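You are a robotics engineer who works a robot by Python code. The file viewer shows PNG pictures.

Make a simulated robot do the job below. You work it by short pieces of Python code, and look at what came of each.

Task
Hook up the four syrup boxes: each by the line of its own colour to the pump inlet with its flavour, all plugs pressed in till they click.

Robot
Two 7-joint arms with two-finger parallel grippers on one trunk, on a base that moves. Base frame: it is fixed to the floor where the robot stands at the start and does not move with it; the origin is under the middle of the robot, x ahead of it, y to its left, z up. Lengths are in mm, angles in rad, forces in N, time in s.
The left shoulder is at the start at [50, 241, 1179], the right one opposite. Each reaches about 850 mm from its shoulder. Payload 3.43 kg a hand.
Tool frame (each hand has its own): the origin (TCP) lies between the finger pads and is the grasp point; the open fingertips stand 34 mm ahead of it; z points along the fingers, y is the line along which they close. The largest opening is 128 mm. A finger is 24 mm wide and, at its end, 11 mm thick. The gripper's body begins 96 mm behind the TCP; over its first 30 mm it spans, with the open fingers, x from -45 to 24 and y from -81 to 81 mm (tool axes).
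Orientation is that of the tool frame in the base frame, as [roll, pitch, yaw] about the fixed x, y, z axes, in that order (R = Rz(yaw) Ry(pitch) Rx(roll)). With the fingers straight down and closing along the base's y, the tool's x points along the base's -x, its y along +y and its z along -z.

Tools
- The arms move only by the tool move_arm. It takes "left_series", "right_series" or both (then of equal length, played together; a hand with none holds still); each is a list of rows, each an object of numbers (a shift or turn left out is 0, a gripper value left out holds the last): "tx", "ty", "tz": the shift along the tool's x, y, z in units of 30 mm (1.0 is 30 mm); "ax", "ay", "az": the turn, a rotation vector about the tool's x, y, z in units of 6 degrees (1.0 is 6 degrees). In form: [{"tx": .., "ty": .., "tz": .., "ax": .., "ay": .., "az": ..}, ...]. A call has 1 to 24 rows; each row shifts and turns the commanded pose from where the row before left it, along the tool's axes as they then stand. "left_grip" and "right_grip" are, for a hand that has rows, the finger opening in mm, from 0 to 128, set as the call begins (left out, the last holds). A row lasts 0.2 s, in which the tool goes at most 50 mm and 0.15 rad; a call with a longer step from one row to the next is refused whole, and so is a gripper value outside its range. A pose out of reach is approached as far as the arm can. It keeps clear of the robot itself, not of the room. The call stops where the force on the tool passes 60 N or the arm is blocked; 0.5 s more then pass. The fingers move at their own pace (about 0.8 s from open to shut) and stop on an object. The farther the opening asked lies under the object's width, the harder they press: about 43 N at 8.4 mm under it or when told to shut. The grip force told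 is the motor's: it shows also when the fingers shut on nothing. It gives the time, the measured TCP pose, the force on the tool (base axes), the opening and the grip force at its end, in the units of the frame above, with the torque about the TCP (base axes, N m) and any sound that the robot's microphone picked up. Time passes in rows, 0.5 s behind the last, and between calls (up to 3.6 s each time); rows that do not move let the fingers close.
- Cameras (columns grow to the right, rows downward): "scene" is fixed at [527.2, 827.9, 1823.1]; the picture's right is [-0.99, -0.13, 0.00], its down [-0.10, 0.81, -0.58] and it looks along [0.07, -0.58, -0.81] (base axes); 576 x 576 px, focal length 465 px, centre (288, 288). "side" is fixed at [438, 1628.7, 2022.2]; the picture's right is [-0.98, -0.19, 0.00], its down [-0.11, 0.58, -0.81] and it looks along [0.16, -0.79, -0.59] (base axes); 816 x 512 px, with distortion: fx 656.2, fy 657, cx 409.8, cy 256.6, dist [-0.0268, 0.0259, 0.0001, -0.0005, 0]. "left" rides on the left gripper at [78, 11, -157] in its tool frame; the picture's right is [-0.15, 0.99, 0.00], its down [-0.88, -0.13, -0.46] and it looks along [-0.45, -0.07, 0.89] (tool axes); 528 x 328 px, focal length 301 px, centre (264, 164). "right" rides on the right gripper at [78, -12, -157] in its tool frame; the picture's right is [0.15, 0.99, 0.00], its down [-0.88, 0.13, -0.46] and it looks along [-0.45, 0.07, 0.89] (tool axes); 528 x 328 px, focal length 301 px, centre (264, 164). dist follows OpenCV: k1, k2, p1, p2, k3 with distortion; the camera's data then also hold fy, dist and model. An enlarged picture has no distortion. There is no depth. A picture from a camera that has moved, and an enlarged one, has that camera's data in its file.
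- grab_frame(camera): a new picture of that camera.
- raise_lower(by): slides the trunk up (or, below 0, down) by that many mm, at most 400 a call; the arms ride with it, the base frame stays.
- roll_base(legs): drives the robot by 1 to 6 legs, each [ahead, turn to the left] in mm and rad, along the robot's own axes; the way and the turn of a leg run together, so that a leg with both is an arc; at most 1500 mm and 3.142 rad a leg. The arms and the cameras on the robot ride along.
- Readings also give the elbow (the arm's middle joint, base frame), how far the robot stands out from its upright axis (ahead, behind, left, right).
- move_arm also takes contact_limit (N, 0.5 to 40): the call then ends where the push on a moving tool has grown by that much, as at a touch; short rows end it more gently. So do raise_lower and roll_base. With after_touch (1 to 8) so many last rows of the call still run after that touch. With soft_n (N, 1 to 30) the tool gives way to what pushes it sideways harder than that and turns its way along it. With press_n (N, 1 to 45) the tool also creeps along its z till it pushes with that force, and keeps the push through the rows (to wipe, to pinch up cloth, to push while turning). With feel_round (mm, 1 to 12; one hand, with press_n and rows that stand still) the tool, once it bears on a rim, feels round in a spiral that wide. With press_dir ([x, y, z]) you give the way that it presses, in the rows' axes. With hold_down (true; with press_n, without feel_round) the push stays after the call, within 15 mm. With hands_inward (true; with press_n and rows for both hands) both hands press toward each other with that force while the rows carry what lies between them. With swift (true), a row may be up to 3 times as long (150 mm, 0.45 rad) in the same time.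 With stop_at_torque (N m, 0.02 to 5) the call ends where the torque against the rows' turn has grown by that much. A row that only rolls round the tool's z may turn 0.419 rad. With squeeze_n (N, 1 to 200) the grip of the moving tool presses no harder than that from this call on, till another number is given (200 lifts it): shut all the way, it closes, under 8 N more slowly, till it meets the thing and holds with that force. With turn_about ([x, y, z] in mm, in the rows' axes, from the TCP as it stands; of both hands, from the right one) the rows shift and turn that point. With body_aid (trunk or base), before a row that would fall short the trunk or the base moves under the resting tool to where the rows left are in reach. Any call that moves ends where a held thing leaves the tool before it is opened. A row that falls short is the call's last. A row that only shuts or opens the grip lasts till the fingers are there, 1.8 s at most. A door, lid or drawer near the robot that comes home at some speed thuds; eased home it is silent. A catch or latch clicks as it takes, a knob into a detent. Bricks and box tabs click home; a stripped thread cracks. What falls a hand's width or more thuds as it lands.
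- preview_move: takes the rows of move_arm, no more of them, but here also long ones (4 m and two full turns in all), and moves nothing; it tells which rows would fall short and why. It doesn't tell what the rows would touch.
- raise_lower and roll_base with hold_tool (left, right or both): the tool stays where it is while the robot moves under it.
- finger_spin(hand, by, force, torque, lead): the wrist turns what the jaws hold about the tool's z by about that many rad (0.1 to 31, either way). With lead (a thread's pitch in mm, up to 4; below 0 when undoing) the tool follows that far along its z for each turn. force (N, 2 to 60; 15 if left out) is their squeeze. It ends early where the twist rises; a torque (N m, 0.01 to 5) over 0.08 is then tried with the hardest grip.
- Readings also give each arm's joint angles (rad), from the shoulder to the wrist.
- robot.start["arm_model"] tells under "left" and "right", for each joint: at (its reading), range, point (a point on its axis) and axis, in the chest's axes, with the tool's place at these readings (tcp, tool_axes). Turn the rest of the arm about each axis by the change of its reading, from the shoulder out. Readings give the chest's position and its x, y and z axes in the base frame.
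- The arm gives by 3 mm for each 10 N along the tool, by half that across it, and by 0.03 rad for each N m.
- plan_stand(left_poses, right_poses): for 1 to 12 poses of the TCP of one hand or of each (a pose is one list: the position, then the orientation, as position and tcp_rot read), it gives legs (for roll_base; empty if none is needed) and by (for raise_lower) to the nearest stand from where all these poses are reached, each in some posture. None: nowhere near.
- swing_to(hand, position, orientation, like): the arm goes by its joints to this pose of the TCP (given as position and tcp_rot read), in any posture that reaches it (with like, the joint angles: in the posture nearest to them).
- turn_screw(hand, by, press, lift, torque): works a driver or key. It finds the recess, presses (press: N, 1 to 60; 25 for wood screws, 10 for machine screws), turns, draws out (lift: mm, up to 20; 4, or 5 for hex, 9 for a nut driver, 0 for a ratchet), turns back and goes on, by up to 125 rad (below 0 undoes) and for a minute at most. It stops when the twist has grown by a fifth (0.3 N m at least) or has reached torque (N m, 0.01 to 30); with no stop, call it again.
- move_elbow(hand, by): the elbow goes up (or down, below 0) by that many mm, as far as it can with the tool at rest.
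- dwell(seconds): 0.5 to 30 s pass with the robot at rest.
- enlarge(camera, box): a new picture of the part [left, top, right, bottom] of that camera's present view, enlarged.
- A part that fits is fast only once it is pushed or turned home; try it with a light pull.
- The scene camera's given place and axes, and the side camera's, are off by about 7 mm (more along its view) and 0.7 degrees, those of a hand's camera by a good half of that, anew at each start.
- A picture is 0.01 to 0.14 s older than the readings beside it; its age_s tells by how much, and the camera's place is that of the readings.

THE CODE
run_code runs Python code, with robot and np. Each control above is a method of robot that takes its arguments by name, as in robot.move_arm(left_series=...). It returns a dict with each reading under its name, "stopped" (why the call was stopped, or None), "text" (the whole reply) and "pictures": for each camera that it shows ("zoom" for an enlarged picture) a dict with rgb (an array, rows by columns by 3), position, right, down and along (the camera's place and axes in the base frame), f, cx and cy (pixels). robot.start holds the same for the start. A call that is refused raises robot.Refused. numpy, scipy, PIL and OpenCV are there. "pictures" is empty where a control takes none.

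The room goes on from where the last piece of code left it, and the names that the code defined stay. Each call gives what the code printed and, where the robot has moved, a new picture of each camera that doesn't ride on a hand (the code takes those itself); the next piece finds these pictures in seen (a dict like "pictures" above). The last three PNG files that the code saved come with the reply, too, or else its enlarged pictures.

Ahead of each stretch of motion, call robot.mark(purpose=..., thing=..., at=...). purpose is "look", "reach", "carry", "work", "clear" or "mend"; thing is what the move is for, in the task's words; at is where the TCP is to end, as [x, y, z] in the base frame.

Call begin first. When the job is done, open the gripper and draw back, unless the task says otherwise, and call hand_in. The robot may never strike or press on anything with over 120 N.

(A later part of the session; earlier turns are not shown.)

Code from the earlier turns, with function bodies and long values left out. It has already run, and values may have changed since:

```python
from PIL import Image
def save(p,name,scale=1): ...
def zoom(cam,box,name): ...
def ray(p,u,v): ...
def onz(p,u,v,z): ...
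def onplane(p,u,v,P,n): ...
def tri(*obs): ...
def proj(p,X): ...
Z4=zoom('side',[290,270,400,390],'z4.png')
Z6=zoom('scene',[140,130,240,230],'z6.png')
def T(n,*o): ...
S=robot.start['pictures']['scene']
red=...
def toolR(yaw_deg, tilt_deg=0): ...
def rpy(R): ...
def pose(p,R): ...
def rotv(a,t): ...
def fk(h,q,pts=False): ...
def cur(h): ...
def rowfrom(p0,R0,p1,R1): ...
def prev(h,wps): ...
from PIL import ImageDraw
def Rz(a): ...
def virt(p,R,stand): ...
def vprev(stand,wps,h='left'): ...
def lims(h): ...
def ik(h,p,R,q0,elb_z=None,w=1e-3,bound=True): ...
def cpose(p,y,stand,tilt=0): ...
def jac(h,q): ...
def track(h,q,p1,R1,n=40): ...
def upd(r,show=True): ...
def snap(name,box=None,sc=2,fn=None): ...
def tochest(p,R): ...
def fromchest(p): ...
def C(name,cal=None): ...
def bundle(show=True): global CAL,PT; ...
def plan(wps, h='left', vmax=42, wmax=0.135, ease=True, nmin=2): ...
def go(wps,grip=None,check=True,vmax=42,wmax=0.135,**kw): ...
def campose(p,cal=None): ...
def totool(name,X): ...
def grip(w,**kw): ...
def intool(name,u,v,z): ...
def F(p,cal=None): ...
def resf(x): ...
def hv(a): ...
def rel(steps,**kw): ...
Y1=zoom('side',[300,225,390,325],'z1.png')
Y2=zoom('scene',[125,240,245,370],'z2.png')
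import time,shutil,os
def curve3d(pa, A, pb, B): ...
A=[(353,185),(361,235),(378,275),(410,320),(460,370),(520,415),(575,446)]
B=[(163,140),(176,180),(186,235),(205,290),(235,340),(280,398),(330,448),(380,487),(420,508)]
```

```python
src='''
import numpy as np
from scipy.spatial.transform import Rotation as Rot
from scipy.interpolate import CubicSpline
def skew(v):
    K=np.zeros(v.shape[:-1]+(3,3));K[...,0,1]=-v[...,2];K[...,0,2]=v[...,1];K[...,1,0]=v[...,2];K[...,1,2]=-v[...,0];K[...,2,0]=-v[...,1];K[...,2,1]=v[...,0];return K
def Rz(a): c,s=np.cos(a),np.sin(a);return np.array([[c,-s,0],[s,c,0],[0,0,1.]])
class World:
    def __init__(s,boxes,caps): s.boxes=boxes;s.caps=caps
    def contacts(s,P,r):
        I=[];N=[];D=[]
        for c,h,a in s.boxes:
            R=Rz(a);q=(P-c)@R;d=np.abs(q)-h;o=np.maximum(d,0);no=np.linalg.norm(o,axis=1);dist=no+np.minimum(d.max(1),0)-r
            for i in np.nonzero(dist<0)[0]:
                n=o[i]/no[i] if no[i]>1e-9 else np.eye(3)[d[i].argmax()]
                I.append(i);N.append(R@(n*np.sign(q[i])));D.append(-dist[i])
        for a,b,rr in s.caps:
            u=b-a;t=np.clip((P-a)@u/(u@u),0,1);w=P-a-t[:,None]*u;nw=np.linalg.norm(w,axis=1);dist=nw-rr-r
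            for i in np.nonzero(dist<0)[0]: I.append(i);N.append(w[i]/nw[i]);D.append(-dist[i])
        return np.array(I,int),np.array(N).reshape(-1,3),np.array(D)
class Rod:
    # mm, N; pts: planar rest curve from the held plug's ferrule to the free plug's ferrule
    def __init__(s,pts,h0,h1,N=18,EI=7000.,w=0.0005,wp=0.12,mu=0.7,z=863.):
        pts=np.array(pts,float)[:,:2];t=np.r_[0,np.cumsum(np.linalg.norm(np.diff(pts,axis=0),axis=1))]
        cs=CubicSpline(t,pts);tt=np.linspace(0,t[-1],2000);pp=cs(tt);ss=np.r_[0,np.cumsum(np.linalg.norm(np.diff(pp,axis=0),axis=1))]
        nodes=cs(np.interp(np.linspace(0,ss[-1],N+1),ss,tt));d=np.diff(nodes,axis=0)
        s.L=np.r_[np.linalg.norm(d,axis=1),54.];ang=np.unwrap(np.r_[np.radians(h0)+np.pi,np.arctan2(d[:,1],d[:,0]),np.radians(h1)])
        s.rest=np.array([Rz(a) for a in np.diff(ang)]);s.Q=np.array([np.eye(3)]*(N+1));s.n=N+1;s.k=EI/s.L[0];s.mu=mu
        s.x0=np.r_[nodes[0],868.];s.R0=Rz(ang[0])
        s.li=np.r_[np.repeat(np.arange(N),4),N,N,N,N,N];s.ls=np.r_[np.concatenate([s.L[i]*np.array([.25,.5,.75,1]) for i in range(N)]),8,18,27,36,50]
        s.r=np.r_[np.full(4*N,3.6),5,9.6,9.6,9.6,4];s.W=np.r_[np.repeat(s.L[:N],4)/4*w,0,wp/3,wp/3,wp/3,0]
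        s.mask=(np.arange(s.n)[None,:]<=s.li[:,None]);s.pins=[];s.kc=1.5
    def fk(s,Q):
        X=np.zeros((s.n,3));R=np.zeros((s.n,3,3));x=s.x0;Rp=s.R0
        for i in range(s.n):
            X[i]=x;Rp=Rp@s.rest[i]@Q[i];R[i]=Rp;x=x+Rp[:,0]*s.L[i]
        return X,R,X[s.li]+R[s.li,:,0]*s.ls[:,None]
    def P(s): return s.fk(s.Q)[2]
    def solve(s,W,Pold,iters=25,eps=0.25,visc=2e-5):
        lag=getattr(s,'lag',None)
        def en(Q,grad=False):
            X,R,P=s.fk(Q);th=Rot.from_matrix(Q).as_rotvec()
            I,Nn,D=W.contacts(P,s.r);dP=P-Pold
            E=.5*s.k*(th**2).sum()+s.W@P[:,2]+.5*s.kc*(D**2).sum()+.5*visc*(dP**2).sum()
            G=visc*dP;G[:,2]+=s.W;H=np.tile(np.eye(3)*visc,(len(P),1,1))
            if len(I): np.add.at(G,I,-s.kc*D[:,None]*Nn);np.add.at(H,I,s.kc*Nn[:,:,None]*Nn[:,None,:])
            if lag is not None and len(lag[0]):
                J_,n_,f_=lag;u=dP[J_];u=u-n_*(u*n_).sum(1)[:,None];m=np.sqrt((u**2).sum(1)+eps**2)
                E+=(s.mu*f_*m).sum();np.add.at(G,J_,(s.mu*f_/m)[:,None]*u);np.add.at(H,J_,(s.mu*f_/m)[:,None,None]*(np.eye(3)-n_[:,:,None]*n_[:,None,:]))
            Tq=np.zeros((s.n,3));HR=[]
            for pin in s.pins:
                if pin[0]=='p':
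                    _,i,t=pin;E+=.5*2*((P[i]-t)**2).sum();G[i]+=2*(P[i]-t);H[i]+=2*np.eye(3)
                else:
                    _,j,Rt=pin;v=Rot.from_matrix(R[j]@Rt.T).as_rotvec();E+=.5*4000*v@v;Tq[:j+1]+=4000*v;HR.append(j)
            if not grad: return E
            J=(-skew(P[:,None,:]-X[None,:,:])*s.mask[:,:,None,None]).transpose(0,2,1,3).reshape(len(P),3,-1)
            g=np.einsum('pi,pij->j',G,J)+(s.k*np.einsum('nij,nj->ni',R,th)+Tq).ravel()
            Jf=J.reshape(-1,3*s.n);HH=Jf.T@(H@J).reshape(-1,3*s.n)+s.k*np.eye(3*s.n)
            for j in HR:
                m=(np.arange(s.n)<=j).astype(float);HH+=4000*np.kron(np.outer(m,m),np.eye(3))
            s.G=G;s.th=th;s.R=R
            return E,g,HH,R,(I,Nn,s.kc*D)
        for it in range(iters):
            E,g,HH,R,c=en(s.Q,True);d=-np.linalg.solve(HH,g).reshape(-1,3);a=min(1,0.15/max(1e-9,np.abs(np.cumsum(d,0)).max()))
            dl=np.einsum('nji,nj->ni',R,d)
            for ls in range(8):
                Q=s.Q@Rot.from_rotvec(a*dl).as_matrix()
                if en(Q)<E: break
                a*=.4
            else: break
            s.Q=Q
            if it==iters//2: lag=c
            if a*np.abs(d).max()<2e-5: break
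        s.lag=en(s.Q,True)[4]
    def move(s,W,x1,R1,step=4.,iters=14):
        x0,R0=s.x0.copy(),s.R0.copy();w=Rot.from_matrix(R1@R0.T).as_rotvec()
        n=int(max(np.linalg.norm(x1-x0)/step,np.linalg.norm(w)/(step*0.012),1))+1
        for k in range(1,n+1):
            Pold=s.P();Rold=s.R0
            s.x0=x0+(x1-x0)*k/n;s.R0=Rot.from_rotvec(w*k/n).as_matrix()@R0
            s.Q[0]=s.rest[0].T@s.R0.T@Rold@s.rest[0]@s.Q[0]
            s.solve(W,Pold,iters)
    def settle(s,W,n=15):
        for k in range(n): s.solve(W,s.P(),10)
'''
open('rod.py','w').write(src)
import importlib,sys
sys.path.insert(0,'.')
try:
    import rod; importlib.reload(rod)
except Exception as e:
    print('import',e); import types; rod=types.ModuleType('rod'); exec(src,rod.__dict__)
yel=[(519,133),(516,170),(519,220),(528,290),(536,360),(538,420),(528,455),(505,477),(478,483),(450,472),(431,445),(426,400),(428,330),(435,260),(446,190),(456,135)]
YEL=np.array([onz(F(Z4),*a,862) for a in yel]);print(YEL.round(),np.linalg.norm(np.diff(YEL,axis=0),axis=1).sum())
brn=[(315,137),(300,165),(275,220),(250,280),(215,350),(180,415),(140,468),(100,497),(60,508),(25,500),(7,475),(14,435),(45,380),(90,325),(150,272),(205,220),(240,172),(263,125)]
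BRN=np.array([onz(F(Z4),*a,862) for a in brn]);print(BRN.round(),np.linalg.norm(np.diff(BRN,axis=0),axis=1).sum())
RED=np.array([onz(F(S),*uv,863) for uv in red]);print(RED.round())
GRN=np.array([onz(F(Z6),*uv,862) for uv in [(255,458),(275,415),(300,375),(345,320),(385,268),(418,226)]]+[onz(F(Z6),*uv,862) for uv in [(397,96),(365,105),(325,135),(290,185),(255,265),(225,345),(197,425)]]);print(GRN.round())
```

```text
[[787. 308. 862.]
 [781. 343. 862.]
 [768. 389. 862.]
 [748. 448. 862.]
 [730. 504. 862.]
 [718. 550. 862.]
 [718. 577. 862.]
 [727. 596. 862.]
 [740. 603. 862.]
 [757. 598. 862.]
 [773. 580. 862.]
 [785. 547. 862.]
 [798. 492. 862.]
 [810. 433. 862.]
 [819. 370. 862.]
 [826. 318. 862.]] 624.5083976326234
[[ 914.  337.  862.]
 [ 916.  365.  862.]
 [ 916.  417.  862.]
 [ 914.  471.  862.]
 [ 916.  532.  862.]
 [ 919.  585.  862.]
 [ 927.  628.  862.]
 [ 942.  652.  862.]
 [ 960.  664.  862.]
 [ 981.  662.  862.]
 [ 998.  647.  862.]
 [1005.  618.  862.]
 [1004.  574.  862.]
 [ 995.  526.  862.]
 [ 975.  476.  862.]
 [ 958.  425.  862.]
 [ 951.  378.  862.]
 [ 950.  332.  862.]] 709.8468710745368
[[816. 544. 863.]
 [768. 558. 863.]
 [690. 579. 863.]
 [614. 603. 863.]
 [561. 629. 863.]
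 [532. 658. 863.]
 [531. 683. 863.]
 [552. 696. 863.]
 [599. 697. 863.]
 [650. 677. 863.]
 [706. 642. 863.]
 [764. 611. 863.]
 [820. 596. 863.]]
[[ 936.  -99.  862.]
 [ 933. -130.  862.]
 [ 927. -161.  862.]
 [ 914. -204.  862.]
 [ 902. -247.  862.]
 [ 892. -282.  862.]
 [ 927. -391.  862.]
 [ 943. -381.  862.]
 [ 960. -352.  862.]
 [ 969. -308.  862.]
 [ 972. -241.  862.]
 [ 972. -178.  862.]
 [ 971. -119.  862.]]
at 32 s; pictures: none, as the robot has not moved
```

```python
def box(c,sz,a): return (np.array(c,float),np.array(sz,float)/2,np.radians(a))
BOXES={'table':box([720,110,808],[615,1195,100],-1.5),'blue':box([1400,110,808],[700,1195,100],-1.5),
'lemon':box([579,163,923],[236,164,131],-1.8),'cola':box([587,-24,923],[236,164,131],-0.6),'lime':box([600,434,923],[236,168,131],-2.4),'cherry':box([739,-283,923],[236,166,131],-25),
'pump':box([832,100,915],[120,254,115],-2.4),'plate':box([972,96,860],[28,235,6],-2.4)}
CAPS=[]
for i in range(4):
    y=190-60*i;x=836-2.5*i
    CAPS+=[(np.array([x,y,960.]),np.array([x,y,992.]),21.),(np.array([x,y,984.]),np.array([x+135,y-5,984.]),4.),(np.array([x+139,y-5,984.]),np.array([x+139,y-5,860.]),4.)]
WD=rod.World(list(BOXES.values()),CAPS)
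def root(tcp,yaw):
    h,_=hv(yaw); return np.array(tcp,float)-h*24-[0,0,26], rod.Rz(np.radians(yaw)+np.pi)
def draw(items,fn,size=900):
    im=Image.new('RGB',(size+500,size),'white');d=ImageDraw.Draw(im)
    def top(p): return ((720-p[1])*size/1250,(1100-p[0])*size/1250+40)
    def sid(p): return (size+(p[0]-250)*0.6,300-(p[2]-858)*0.6)
    def fro(p): return (size+(700-p[1])*0.42,750-(p[2]-858)*0.42)
    for n,(c,h,a) in BOXES.items():
        if n=='blue': continue
        cs=[c+rod.Rz(a)@(h*np.array(s)) for s in [(1,1,1),(1,-1,1),(-1,-1,1),(-1,1,1)]]
        d.polygon([top(p) for p in cs],outline='gray')
        for f,k in((sid,0),(fro,1)):
            lo_=c-h;hi_=c+h;a_,b_=f(lo_),f(hi_);d.rectangle([min(a_[0],b_[0]),min(a_[1],b_[1]),max(a_[0],b_[0]),max(a_[1],b_[1])],outline='lightgray')
    for a,b,r_ in CAPS: d.line([top(a),top(b)],fill='gray',width=2)
    for P,col in items:
        for f in (top,sid,fro):
            d.line([f(p) for p in P],fill=col,width=2); d.line([f(p) for p in P[-4:]],fill=col,width=7)
    im.save(fn)
YEL0=np.array([[784.5,320]]+[list(p[:2]) for p in YEL[1:-1]]+[[823,327]]);YEL0[4,0]+=2;YEL0[5,0]+=4;YEL0[6,0]+=4;YEL0[7,0]+=3
import copy
def replay(**kw):
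    r_=rod.Rod(YEL0,-80,-80,N=16,**kw);out=[];r_.settle(WD,4)
    for tcp,yaw in [([778,296,925],-80),([742,262,942],-72),([736,200,942],-55),([736,126,940],-28),([740.5,74,929],-2.4),([753,74,930],-2.4)]:
        r_.move(WD,*root(tcp,yaw),step=5,iters=10);r_.settle(WD,2);P=r_.P();out.append(np.vstack([r_.x0,P]))
        print(tcp,'plug',P[-3].round(),'apex y',P[:,1].max().round(),'maxz',P[:,2].max().round(),'M0',(r_.k*np.linalg.norm(r_.th[0])/1000).round(2),'F',(-r_.G.sum(0)).round(1))
    return r_,out
t0=time.time()
ry,out=replay(EI=7000.)
print(time.time()-t0)
draw([(P,c) for P,c in zip(out,['gray','green','blue','red','orange','black'])],'z1.png')
```

```text
[778, 296, 925] plug [828. 300. 868.] apex y 601.0 maxz 898.0 M0 0.01 F [ 0.   0.  -0.1]
[742, 262, 942] plug [785. 256. 868.] apex y 567.0 maxz 915.0 M0 0.04 F [ 0.2  0.2 -0.2]
[736, 200, 942] plug [796. 252. 868.] apex y 511.0 maxz 915.0 M0 0.08 F [ 0.6  0.8 -0.3]
[736, 126, 940] plug [803. 243. 868.] apex y 434.0 maxz 913.0 M0 0.14 F [ 1.3  1.1 -0.2]
[740.5, 74, 929] plug [804. 239. 872.] apex y 370.0 maxz 972.0 M0 0.2 F [2.2 1.4 0.2]
[753, 74, 930] plug [804. 238. 873.] apex y 363.0 maxz 981.0 M0 0.17 F [1.3 1.1 0.1]
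2.931530475616455
at 32 s; pictures: z1.png
```

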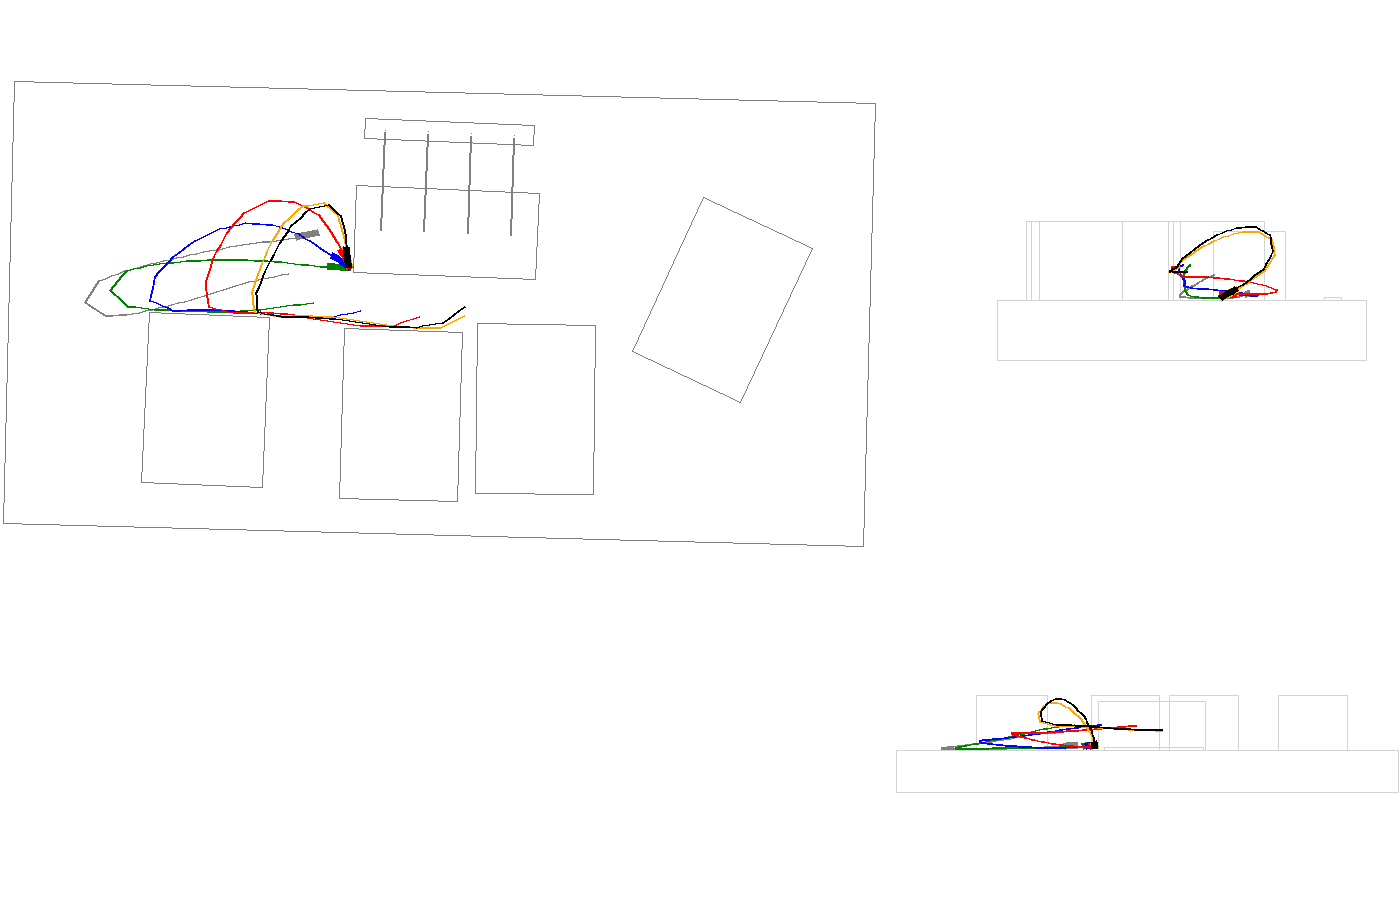

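```python
def drag(r_,idx,targets,W=WD,step=5,rot=None):
    # pin sample idx and move it along targets; rot: list of frames for its link
    j=r_.li[idx]
    for ti,t in enumerate(targets):
        X,R,P=r_.fk(r_.Q);p0=P[idx];R0=R[j];t=np.array(t,float)
        w=Rot.from_matrix(rot[ti]@R0.T).as_rotvec() if rot is not None else np.zeros(3)
        n=int(max(np.linalg.norm(t-p0)/step,np.linalg.norm(w)/0.06))+1
        for k in range(1,n+1):
            r_.pins=[('p',idx,p0+(t-p0)*k/n)]+([('r',j,Rot.from_rotvec(w*k/n).as_matrix()@R0)] if rot is not None else [])
            r_.solve(W,r_.P(),10)
def line(r_): return np.vstack([r_.x0,r_.P()])
def present(**kw):
    r_=rod.Rod(YEL0,-80,-80,N=16,**kw);r_.settle(WD,3)
    drag(r_,len(r_.li)-3,[[900,320,868],[930,300,868]]);r_.pins=[]
    r_.move(WD,*root([778,296,925],-80),5,10)
    for (tcp,yaw),fp in zip([([742,262,942],-72),([736,200,942],-55),([736,126,940],-28)],[[925,260,868],[925,220,868],[940,165,868]]):
        r_.pins=[('p',len(r_.li)-3,r_.P()[-3])];r_.move(WD,*root(tcp,yaw),5,10);drag(r_,len(r_.li)-3,[fp])
    r_.pins=[];r_.settle(WD,10);a=line(r_)
    for tcp,yaw in [([740.5,74,929],-2.4),([753,74,930],-2.4)]: r_.move(WD,*root(tcp,yaw),5,10)
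    r_.settle(WD,10);return r_,a
items=[]
for kw,c in [(dict(EI=8500.),'red'),(dict(EI=8500.,w=0.0008,wp=0.25,mu=0.8),'blue')]:
    ry,a=present(**kw);items+=[(a,'gray'),(line(ry),c)];print(a[-3].round(),ry.P()[-3].round())
obs=np.array([[712,209,862],[710,271,862],[720,345,862],[759,350,862],[793,331,862],[834,301,862],[871,265,862],[899,231,862],[918,198,862],[935,155,862],[940,145,862],[946,128,862],[950,118,862],[953,108,862]])
draw(items+[(obs,'green')],'z1.png')
```

```text
[941. 166. 868.] [953. 142. 872.]
[941. 166. 868.] [952. 142. 871.]
at 32 s; pictures: z1.png
```

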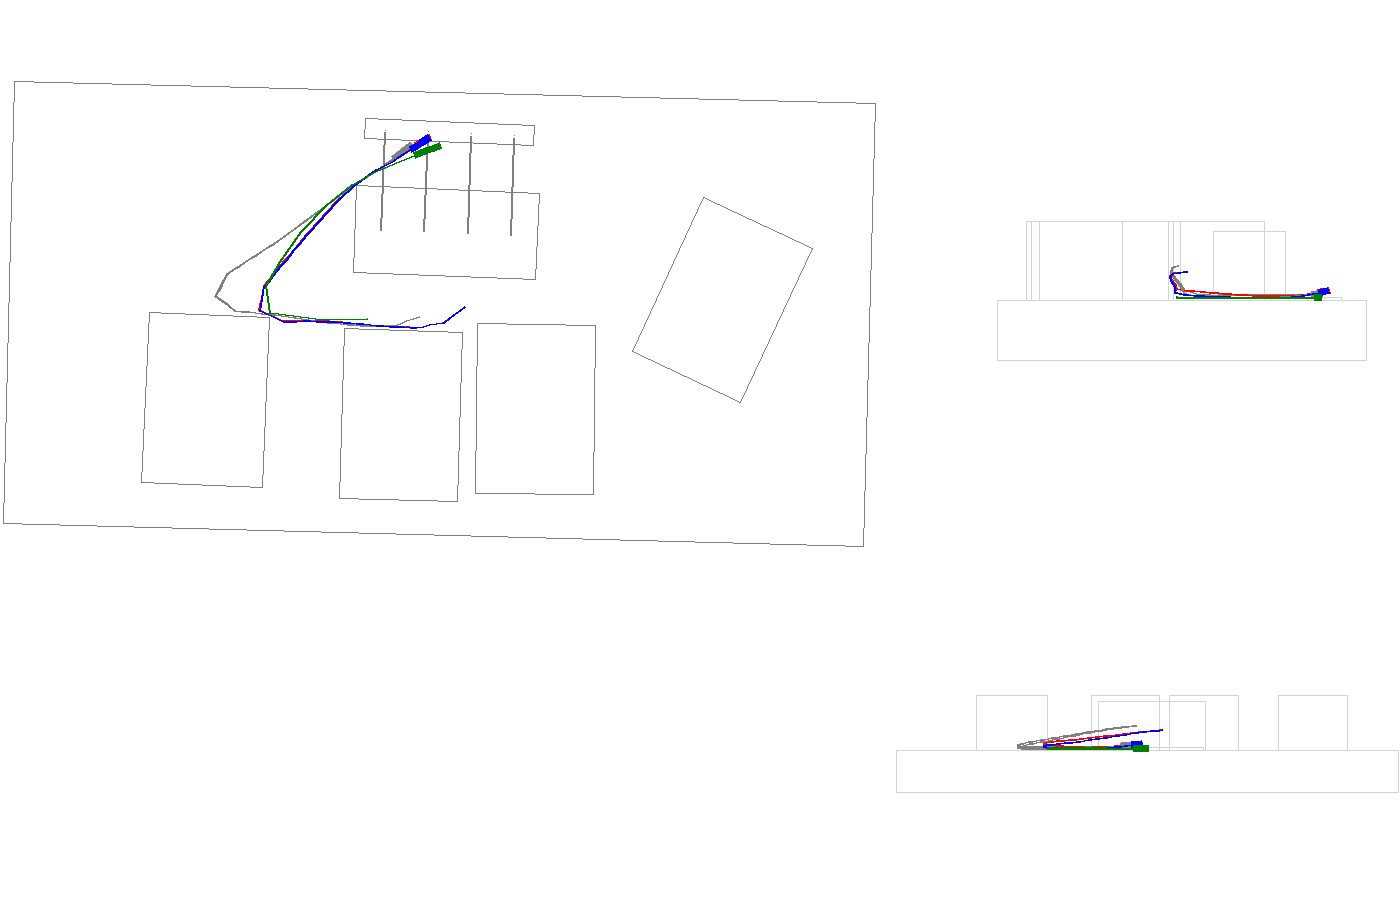

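```python
def frame(yaw,pitch=0): return rod.Rz(np.radians(yaw))
def trial(r0,path,idx=None):
    r_=copy.deepcopy(r0);P=r_.P()
    if idx is None: idx=len(r_.li)-5-18
    X,R,_=r_.fk(r_.Q);R0=R[r_.li[idx]];y0=np.degrees(np.arctan2(R0[1,0],R0[0,0]))
    drag(r_,idx,[p for p,y in path],rot=[rod.Rz(np.radians(y-y0))@R0 for p,y in path])
    held=line(r_);r_.pins=[];r_.settle(WD,60)
    P2=r_.P();d=P2[-1]-P2[-5]
    print('grasp',P[idx].round(),round(y0),'held plug',held[-3].round(),'-> rest',P2[-3].round(),'yaw',round(np.degrees(np.arctan2(d[1],d[0]))),'pitch',round(np.degrees(np.arcsin(d[2]/42))))
    return held,line(r_),r_
R1_,_=present(EI=8500.);R2_,_=present(EI=8500.,w=0.0008,wp=0.25,mu=0.8)
cands={'table':[([820,400,880],-50),([790,440,864],-45)],
'table2':[([820,400,880],-50),([800,450,864],-10)],
'endface':[([830,420,900],-60),([850,470,864],-90)],
'lemtop':[([800,400,920],-50),([720,400,1060],-80),([620,380,1030],-100),([600,360,996],-100)],
'lemtop2':[([800,400,920],-50),([720,380,1060],-80),([660,240,1040],-120),([640,200,996],-130)],
}
items=[];cols=['red','blue','green','orange','purple']
for (n,pth),c in zip(cands.items(),cols):
    for r0 in (R1_,R2_):
        print(n,end=' ');h_,e_,_=trial(r0,pth)
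    items+=[(e_,c)]
draw(items,'z1.png')
```

```text
table grasp [838. 287. 866.] -40 held plug [917. 300. 868.] -> rest [955. 138. 872.] yaw -58 pitch 5
table grasp [837. 287. 862.] -40 held plug [910. 294. 868.] -> rest [945. 165. 873.] yaw -54 pitch -28
table2 grasp [838. 287. 866.] -40 held plug [973. 379. 868.] -> rest [1005.  200.  870.] yaw -20 pitch 1
table2 grasp [837. 287. 862.] -40 held plug [956. 350. 868.] -> rest [1007.  205.  868.] yaw -19 pitch 1
endface grasp [838. 287. 866.] -40 held plug [922. 273. 868.] -> rest [1006.  199.  870.] yaw -20 pitch 1
endface grasp [837. 287. 862.] -40 held plug [915. 269. 868.] -> rest [1033.  271.  868.] yaw -2 pitch 2
lemtop grasp [838. 287. 866.] -40 held plug [531. 187. 998.] -> rest [523. 154. 998.] yaw -153 pitch 0
lemtop grasp [837. 287. 862.] -40 held plug [556. 178. 998.] -> rest [493. 258. 868.] yaw 176 pitch 1
lemtop2 grasp [838. 287. 866.] -40 held plug [513.  65. 998.] -> rest [581.  88. 998.] yaw -136 pitch 1
lemtop2 grasp [837. 287. 862.] -40 held plug [771. 236. 961.] -> rest [765. 206. 876.] yaw 71 pitch -42
at 32 s; pictures: z1.png
```

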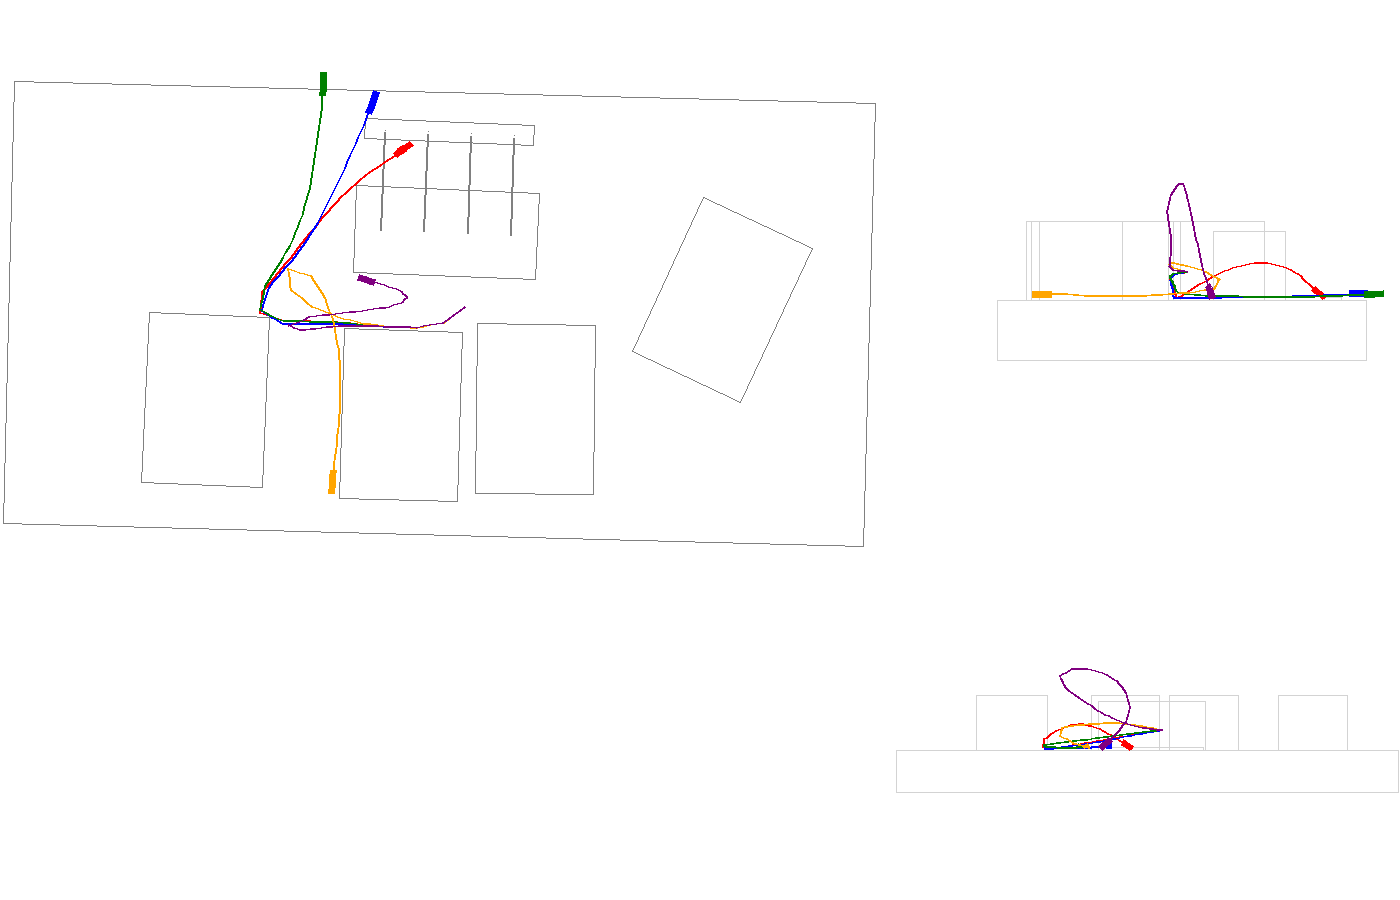

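```python
def plugpath(r_,wps,W=WD):
    # hold free plug (body sample) and move through (tcp,yaw)
    idx=len(r_.li)-3;X,R,P=r_.fk(r_.Q);Rp=R[-1];y0=np.degrees(np.arctan2(Rp[1,0],Rp[0,0]))
    # level the plug, keep its roll
    a=np.array([np.cos(np.radians(y0)),np.sin(np.radians(y0)),0]);ax=np.cross(Rp[:,0],a)
    Rp=Rot.from_rotvec(ax/max(np.linalg.norm(ax),1e-9)*np.arccos(np.clip(Rp[:,0]@a,-1,1))).as_matrix()@Rp
    out=[]
    for tcp,y in wps:
        h,_=hv(y);t=np.array(tcp,float)+3*h-[0,0,26]
        drag(r_,idx,[t],rot=[rod.Rz(np.radians(y-y0))@Rp],W=W);r_.settle(W,3)
        out.append(line(r_));Fh=-2*(r_.P()[idx]-t)
        print('  ',tcp,y,'Fhand',Fh.round(1),'Fanchor',(-r_.G.sum(0)).round(1),'M0 %.2f Mend %.2f Mmax %.2f'%tuple(r_.k/1000*np.array([np.linalg.norm(r_.th[0]),np.linalg.norm(r_.th[-1]),np.linalg.norm(r_.th,axis=1).max()])),'minx',r_.P()[:,0].min().round(),'maxz',r_.P()[:,2].max().round())
    return out
pth=[([790,380,900],-45),([730,390,1040],-60),([660,330,1080],-90),([620,230,1040],-100),([615,200,994],-100)]
items=[]
for r0,c in ((R1_,'red'),(R2_,'blue')):
    h_,e_,rr=trial(r0,pth);items+=[(h_,'gray'),(e_,c)]
    p=rr.P()[-3]
    o=plugpath(rr,[(p+[0,0,80],-90),([480,120,1090],-60),([410,150,1060],-15),([410,165,920],0),([442,165,920],0)])
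    items+=[(o[-1],'green' if c=='red' else 'black')]
draw(items,'z1.png')
```

```text
grasp [838. 287. 866.] -40 held plug [559.  23. 998.] -> rest [615.  67. 998.] yaw -126 pitch 1
   [ 614.66   67.   1077.7 ] -90 Fhand [-0.5 -0.2  0.5] Fanchor [ 2.3 -0.2  0.1] M0 0.20 Mend 0.07 Mmax 0.20 minx 615.0 maxz 1052.0
   [480, 120, 1090] -60 Fhand [-1.5 -0.1  0.5] Fanchor [2.  0.2 0.5] M0 0.21 Mend 0.16 Mmax 0.21 minx 470.0 maxz 1064.0
   [410, 150, 1060] -15 Fhand [-3.3 -0.3  0.3] Fanchor [1.6 1.1 0.4] M0 0.22 Mend 0.29 Mmax 0.29 minx 389.0 maxz 1035.0
   [410, 165, 920] 0 Fhand [-7.3 -3.5 -6.7] Fanchor [1.4 1.7 0.4] M0 0.23 Mend 0.35 Mmax 0.35 minx 390.0 maxz 1009.0
   [442, 165, 920] 0 Fhand [ 7.9 -0.2 -3.7] Fanchor [1.5 1.8 0.4] M0 0.23 Mend 0.28 Mmax 0.28 minx 407.0 maxz 1010.0
grasp [837. 287. 862.] -40 held plug [565.  21. 998.] -> rest [606.  69. 997.] yaw -129 pitch 1
   [ 606.07   68.75 1077.14] -90 Fhand [-0.6 -0.3  0.7] Fanchor [ 2.3 -0.3  0.1] M0 0.20 Mend 0.07 Mmax 0.20 minx 606.0 maxz 1051.0
   [480, 120, 1090] -60 Fhand [-1.5 -0.2  0.7] Fanchor [2.  0.2 0.5] M0 0.21 Mend 0.16 Mmax 0.21 minx 470.0 maxz 1064.0
   [410, 150, 1060] -15 Fhand [-3.3 -0.3  0.5] Fanchor [1.5 1.2 0.4] M0 0.22 Mend 0.29 Mmax 0.29 minx 389.0 maxz 1035.0
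   [410, 165, 920] 0 Fhand [-7.4 -3.7 -6.7] Fanchor [1.5 1.7 0.3] M0 0.23 Mend 0.35 Mmax 0.35 minx 390.0 maxz 1006.0
   [442, 165, 920] 0 Fhand [ 7.8 -0.3 -3.8] Fanchor [1.5 1.7 0.3] M0 0.23 Mend 0.28 Mmax 0.28 minx 407.0 maxz 1008.0
at 32 s; pictures: z1.png
```

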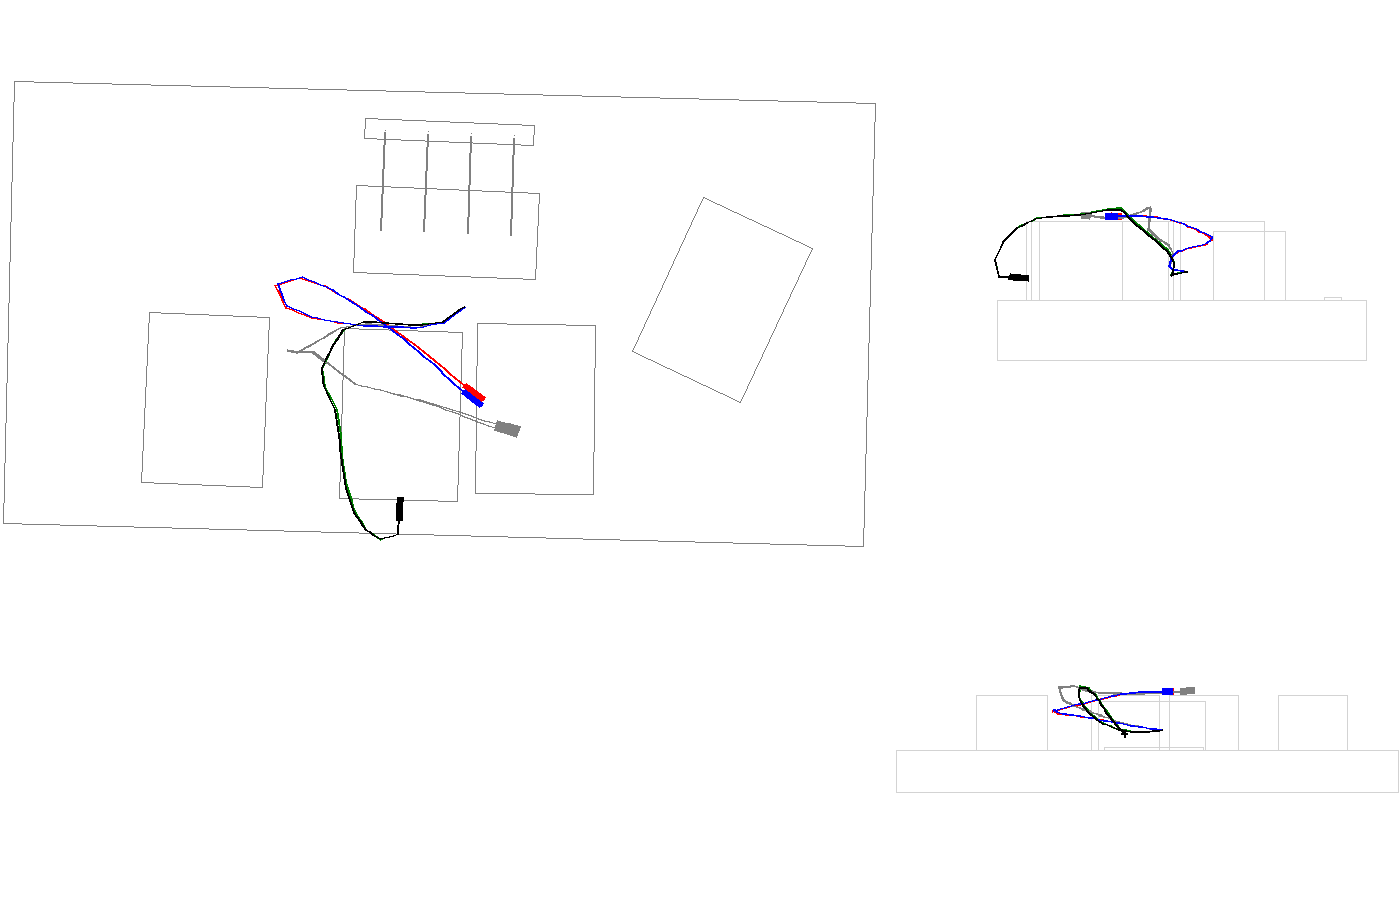

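```python
src=src.replace("np.repeat(np.arange(N),4)","np.repeat(np.arange(N),8)").replace("np.array([.25,.5,.75,1])","np.arange(1,9)/8").replace("np.full(4*N,3.6)","np.full(8*N,3.6)").replace("np.repeat(s.L[:N],4)/4*w","np.repeat(s.L[:N],8)/8*w").replace("visc=2e-5","visc=1e-5").replace("s.kc=1.5","s.kc=1.0")
open('rod.py','w').write(src); importlib.reload(rod)
WD=rod.World(list(BOXES.values()),CAPS)
VAR=[dict(EI=8500.,w=0.0004,wp=0.1,mu=0.5),dict(EI=8500.,w=0.0005,wp=0.15,mu=0.8),dict(EI=8500.,w=0.0008,wp=0.25,mu=0.7)]
RS=[present(**k)[0] for k in VAR]
GI=len(RS[0].li)-5-33
pre=[([800,335,910],-42),([770,365,1000],-42),([750,350,1085],-50)]
cands={'a':pre+[([690,250,1085],-105),([680,215,1020],-115),([682,212,996],-117)],
'b':pre+[([680,200,1085],-100),([670,175,1020],-105),([670,172,996],-105)],
'c':pre+[([680,260,1085],-125),([665,235,1020],-135),([665,232,996],-135)]}
items=[]
for (n,pth),c in zip(cands.items(),cols):
    for r0 in RS:
        print(n,end=' ');h_,e_,_=trial(r0,pth,GI);items+=[(e_,c)]
draw(items,'z1.png')
```

```text
Traceback (most recent call last):
  File "code49", line 3, in <module>
    open('rod.py','w').write(src); importlib.reload(rod)
                                   ~~~~~~~~~~~~~~~~^^^^^
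ImportError: module rod not in sys.modules
at 32 s; pictures: none, as the robot has not moved
```

```python
import types
rod=types.ModuleType('rod'); exec(src,rod.__dict__)
def clone(r_):
    c=rod.Rod.__new__(rod.Rod);c.__dict__=copy.deepcopy(r_.__dict__);return c
WD=rod.World(list(BOXES.values()),CAPS)
VAR=[dict(EI=8500.,w=0.0004,wp=0.1,mu=0.5),dict(EI=8500.,w=0.0005,wp=0.15,mu=0.8),dict(EI=8500.,w=0.0008,wp=0.25,mu=0.7)]
RS=[present(**k)[0] for k in VAR]
GI=len(RS[0].li)-5-33
pre=[([800,335,910],-42),([770,365,1000],-42),([750,350,1085],-50)]
cands={'a':pre+[([690,250,1085],-105),([680,215,1020],-115),([682,212,996],-117)],
'b':pre+[([680,200,1085],-100),([670,175,1020],-105),([670,172,996],-105)],
'c':pre+[([680,260,1085],-125),([665,235,1020],-135),([665,232,996],-135)]}
items=[]
for (n,pth),c in zip(cands.items(),cols):
    for r0 in RS:
        print(n,end=' ');h_,e_,_=trial(r0,pth,GI);items+=[(e_,c)]
draw(items,'z1.png')
```

```text
a grasp [842. 271. 866.] -40 held plug [590.  61. 998.] -> rest [724.  37. 869.] yaw -99 pitch -8
a grasp [845. 279. 865.] -39 held plug [595.  58. 998.] -> rest [606.  68. 997.] yaw -131 pitch 1
a grasp [845. 278. 862.] -39 held plug [602.  75. 996.] -> rest [610.  72. 998.] yaw -131 pitch 0
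b grasp [842. 271. 866.] -40 held plug [607.   7. 998.] -> rest [722.  37. 868.] yaw -100 pitch -6
b grasp [845. 279. 865.] -39 held plug [611.   6. 998.] -> rest [ 644.   53. 1002.] yaw -120 pitch 5
b grasp [845. 278. 862.] -39 held plug [614.   5. 998.] -> rest [ 656.   53. 1003.] yaw -118 pitch 6
c grasp [842. 271. 866.] -40 held plug [528. 119. 998.] -> rest [601.  69. 997.] yaw -131 pitch 1
c grasp [845. 279. 865.] -39 held plug [532. 115. 998.] -> rest [547. 116. 998.] yaw -149 pitch 1
c grasp [845. 278. 862.] -39 held plug [535. 112. 998.] -> rest [548. 117. 998.] yaw -148 pitch 1
at 32 s; pictures: z1.png
```

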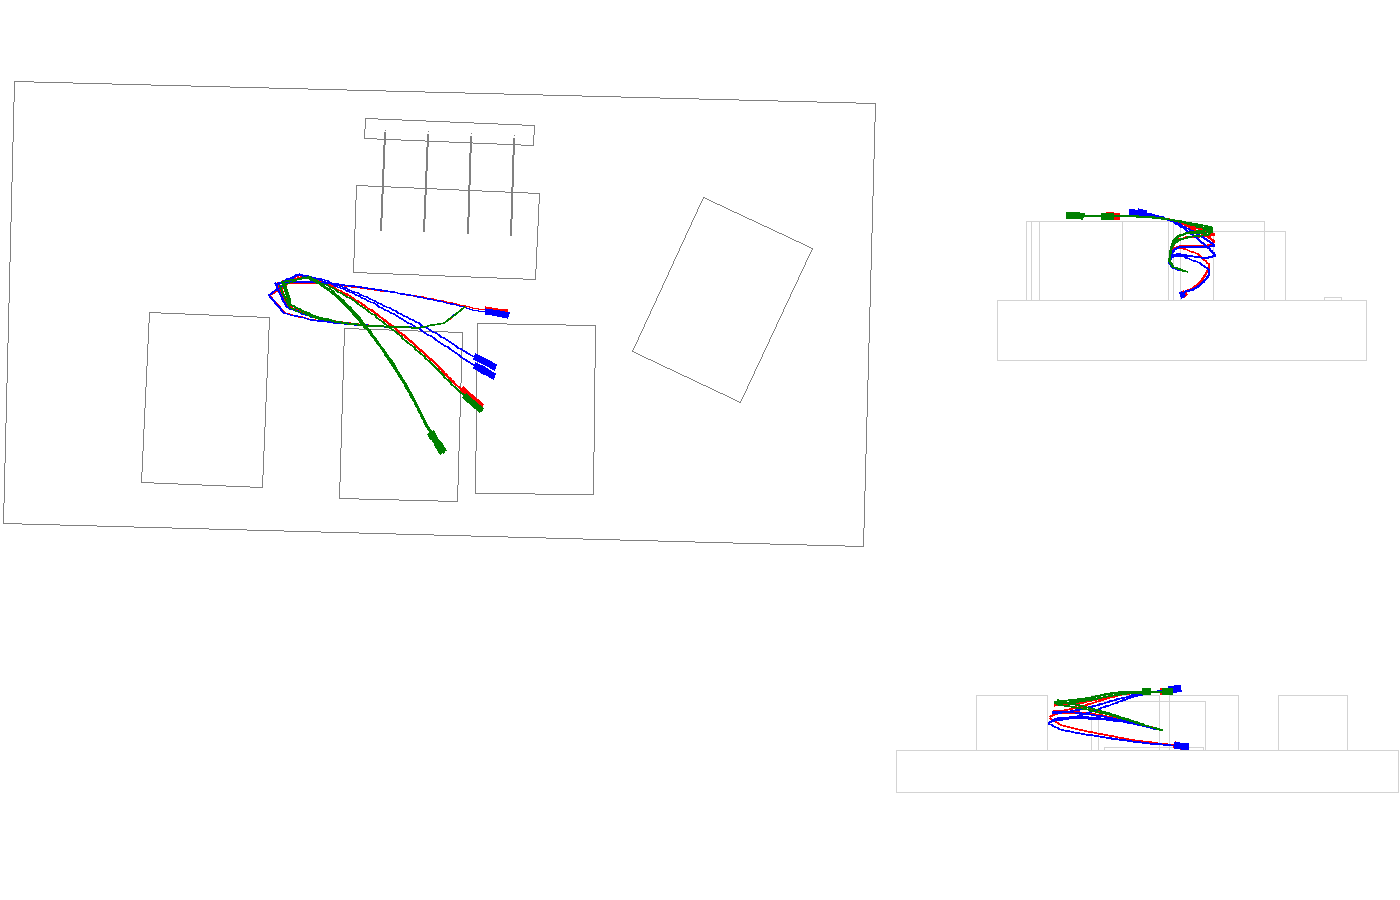

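```python
robot.mark(purpose='clear',thing='first plug of the yellow line',at=[748,75,1000])
grip(32)
robot.mark(purpose='mend',thing='yellow line, whose free plug slid under the pump tubes',at=[848,289,893])
go([([747,76,985],-2.4),([748,200,1025],-18),([805,282,1010],-36),([846,291,950],-42)])
snap('c1')
```

```text
t 34.1 stop None L [753.0, 75.7, 930.6] [-3.14, 0.004, 3.105] F [-0.6, -0.1, 0.8] Tq [0.02, -0.04, 0.02] w 32.5 0.1
   q [0.962, 1.543, -1.126, 1.59, 1.548, -1.405, 1.597] elb [752.0, 372.4, 1218.6] base [202.6, 458.6, -1.589] chest [203.4, 458.9, 1223.8]
   * left_mean force [0.21, 0.31, -0.18]
   * right_mean force [-0.1, 0.19, 0.0]
   * left joints allow a turn about the tool's z of [4.538, -1.396]
t 36.8 stop None L [843.8, 288.1, 950.5] [-3.14, -0.004, 2.406] F [-0.1, 0.1, -0.2] Tq [0.0, 0.0, 0.01] w 32.5 0.0
   q [1.18, 2.149, -1.557, 1.754, 1.73, -1.227, 0.433] elb [714.5, 540.9, 1282.8] base [202.6, 458.6, -1.589] chest [202.5, 458.2, 1225.7]
   * left joints allow a turn about the tool's z of [3.316, -2.618]
at 37 s; pictures: scene, side, c1.png
```

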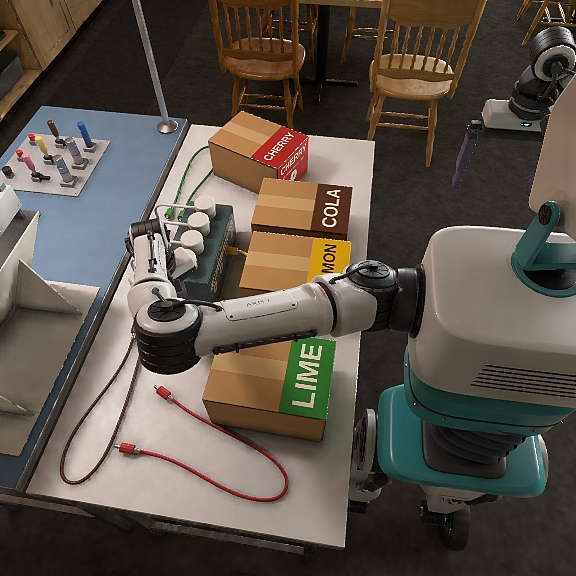

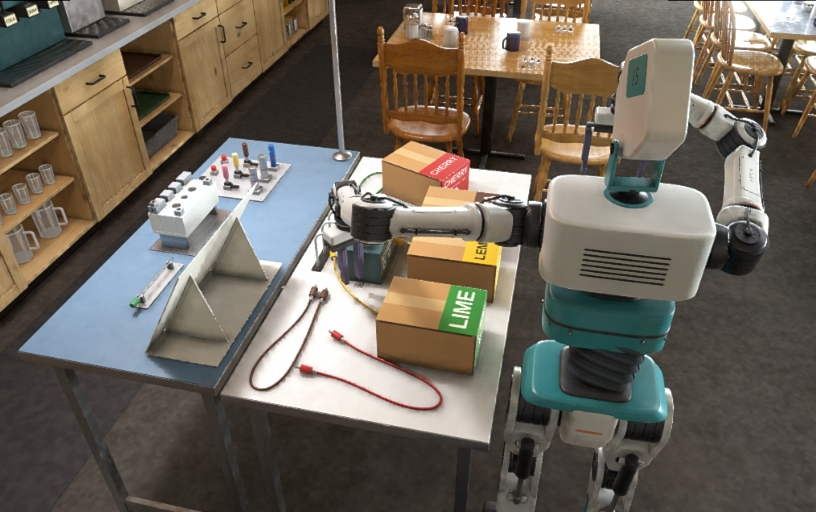

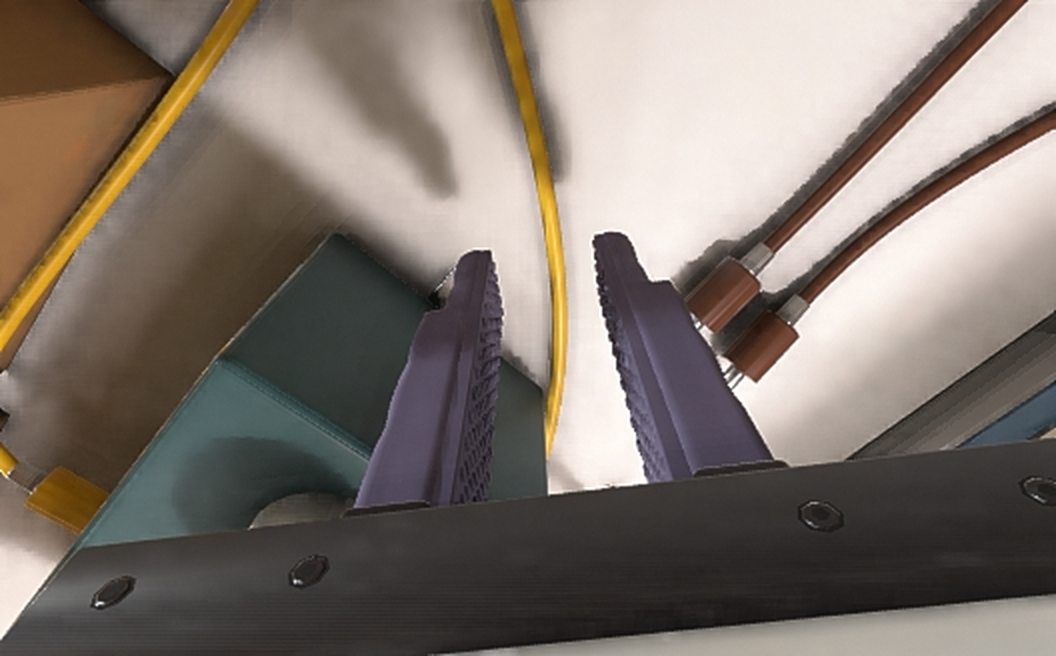

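```python
P=np.array([onz(C('c1'),*uv,861.6) for uv in [(537,150),(548,200),(556,260)]]);print(P,[totool('c1',X) for X in P])
Pt=np.array([totool('c1',X) for X in P]);yoff=np.interp(0,Pt[::-1,0],Pt[::-1,1]);print(yoff)
tp,R=cur('left');t=tp+R@np.array([2,yoff,0]);t[2]=893.6
go([(t,-42)],grip=20,vmax=28)
```

```text
[[821.76 311.39 861.6 ]
 [837.95 299.01 861.6 ]
 [857.37 281.44 861.6 ]] [array([31.44,  2.12, 87.52]), array([11.12,  3.82, 87.44]), array([-15.06,   3.83,  87.33])]
3.823634712661779
t 38.0 stop None L [842.5, 292.5, 894.4] [-3.14, -0.004, 2.406] F [-0.6, 1.7, 4.2] Tq [-0.03, -0.01, -0.01] w 20.0 0.1
   q [1.194, 2.093, -1.724, 1.728, 1.696, -1.073, 0.442] elb [722.8, 528.2, 1273.3] base [202.6, 458.6, -1.589] chest [201.9, 458.4, 1224.2]
   * left joints allow a turn about the tool's z of [3.316, -2.618]
at 38 s; pictures: scene, side
```

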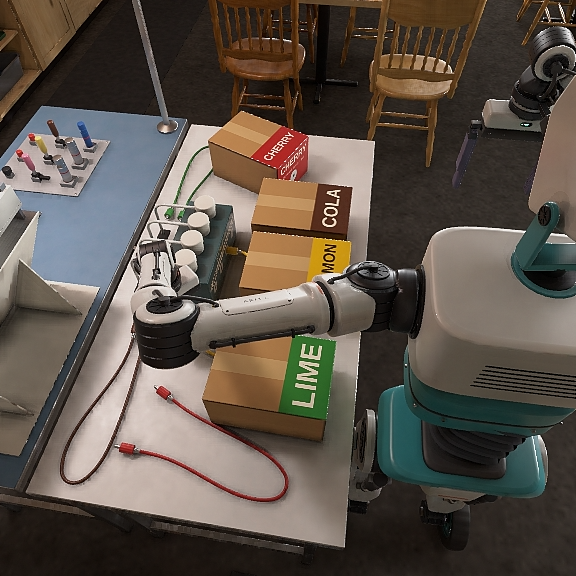

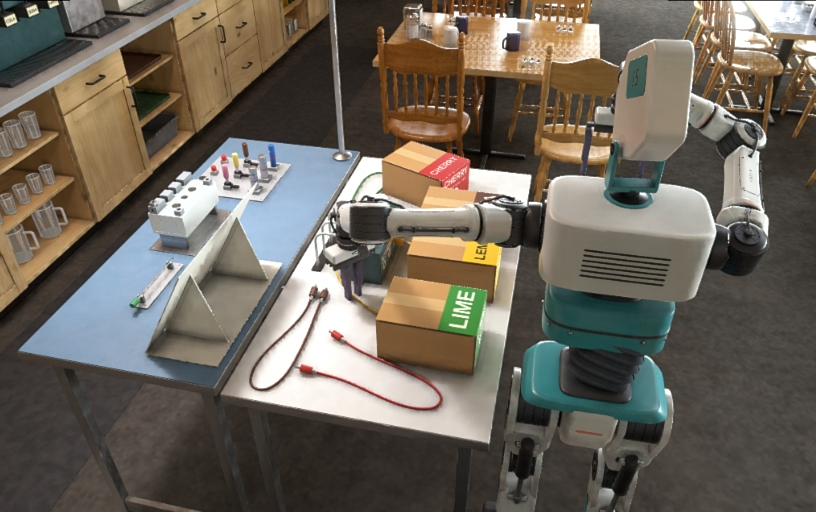

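```python
r=rel([(0,0,-1.2)],left_grip=0,squeeze_n=20)
r=upd(robot.dwell(seconds=0.6))
snap('c2z',[215,100,335,190],2,'z1.png')
```

```text
t 39.1 stop None L [842.6, 292.5, 894.5] [-3.14, -0.001, 2.416] F [0.1, 0.0, 0.7] Tq [-0.01, -0.01, 0.01] w 6.4 21.1
   q [1.194, 2.094, -1.724, 1.728, 1.696, -1.072, 0.449] elb [722.8, 528.2, 1273.3] base [202.6, 458.6, -1.589] chest [202.3, 458.2, 1224.1]
   * left joints allow a turn about the tool's z of [3.316, -2.618]
t 39.7 stop None L [842.7, 292.6, 894.4] [-3.14, -0.001, 2.416] F [1.1, 0.0, 0.5] Tq [0.03, 0.0, 0.0] w 6.4 21.6
   q [1.194, 2.094, -1.724, 1.728, 1.698, -1.072, 0.449] elb [722.8, 528.2, 1273.3] base [202.6, 458.6, -1.589] chest [202.3, 458.2, 1224.1]
   * left_mean force [-0.1, -0.05, 0.13]
   * right_mean force [-0.11, -0.01, -0.43]
at 40 s; pictures: scene, side, z1.png
```

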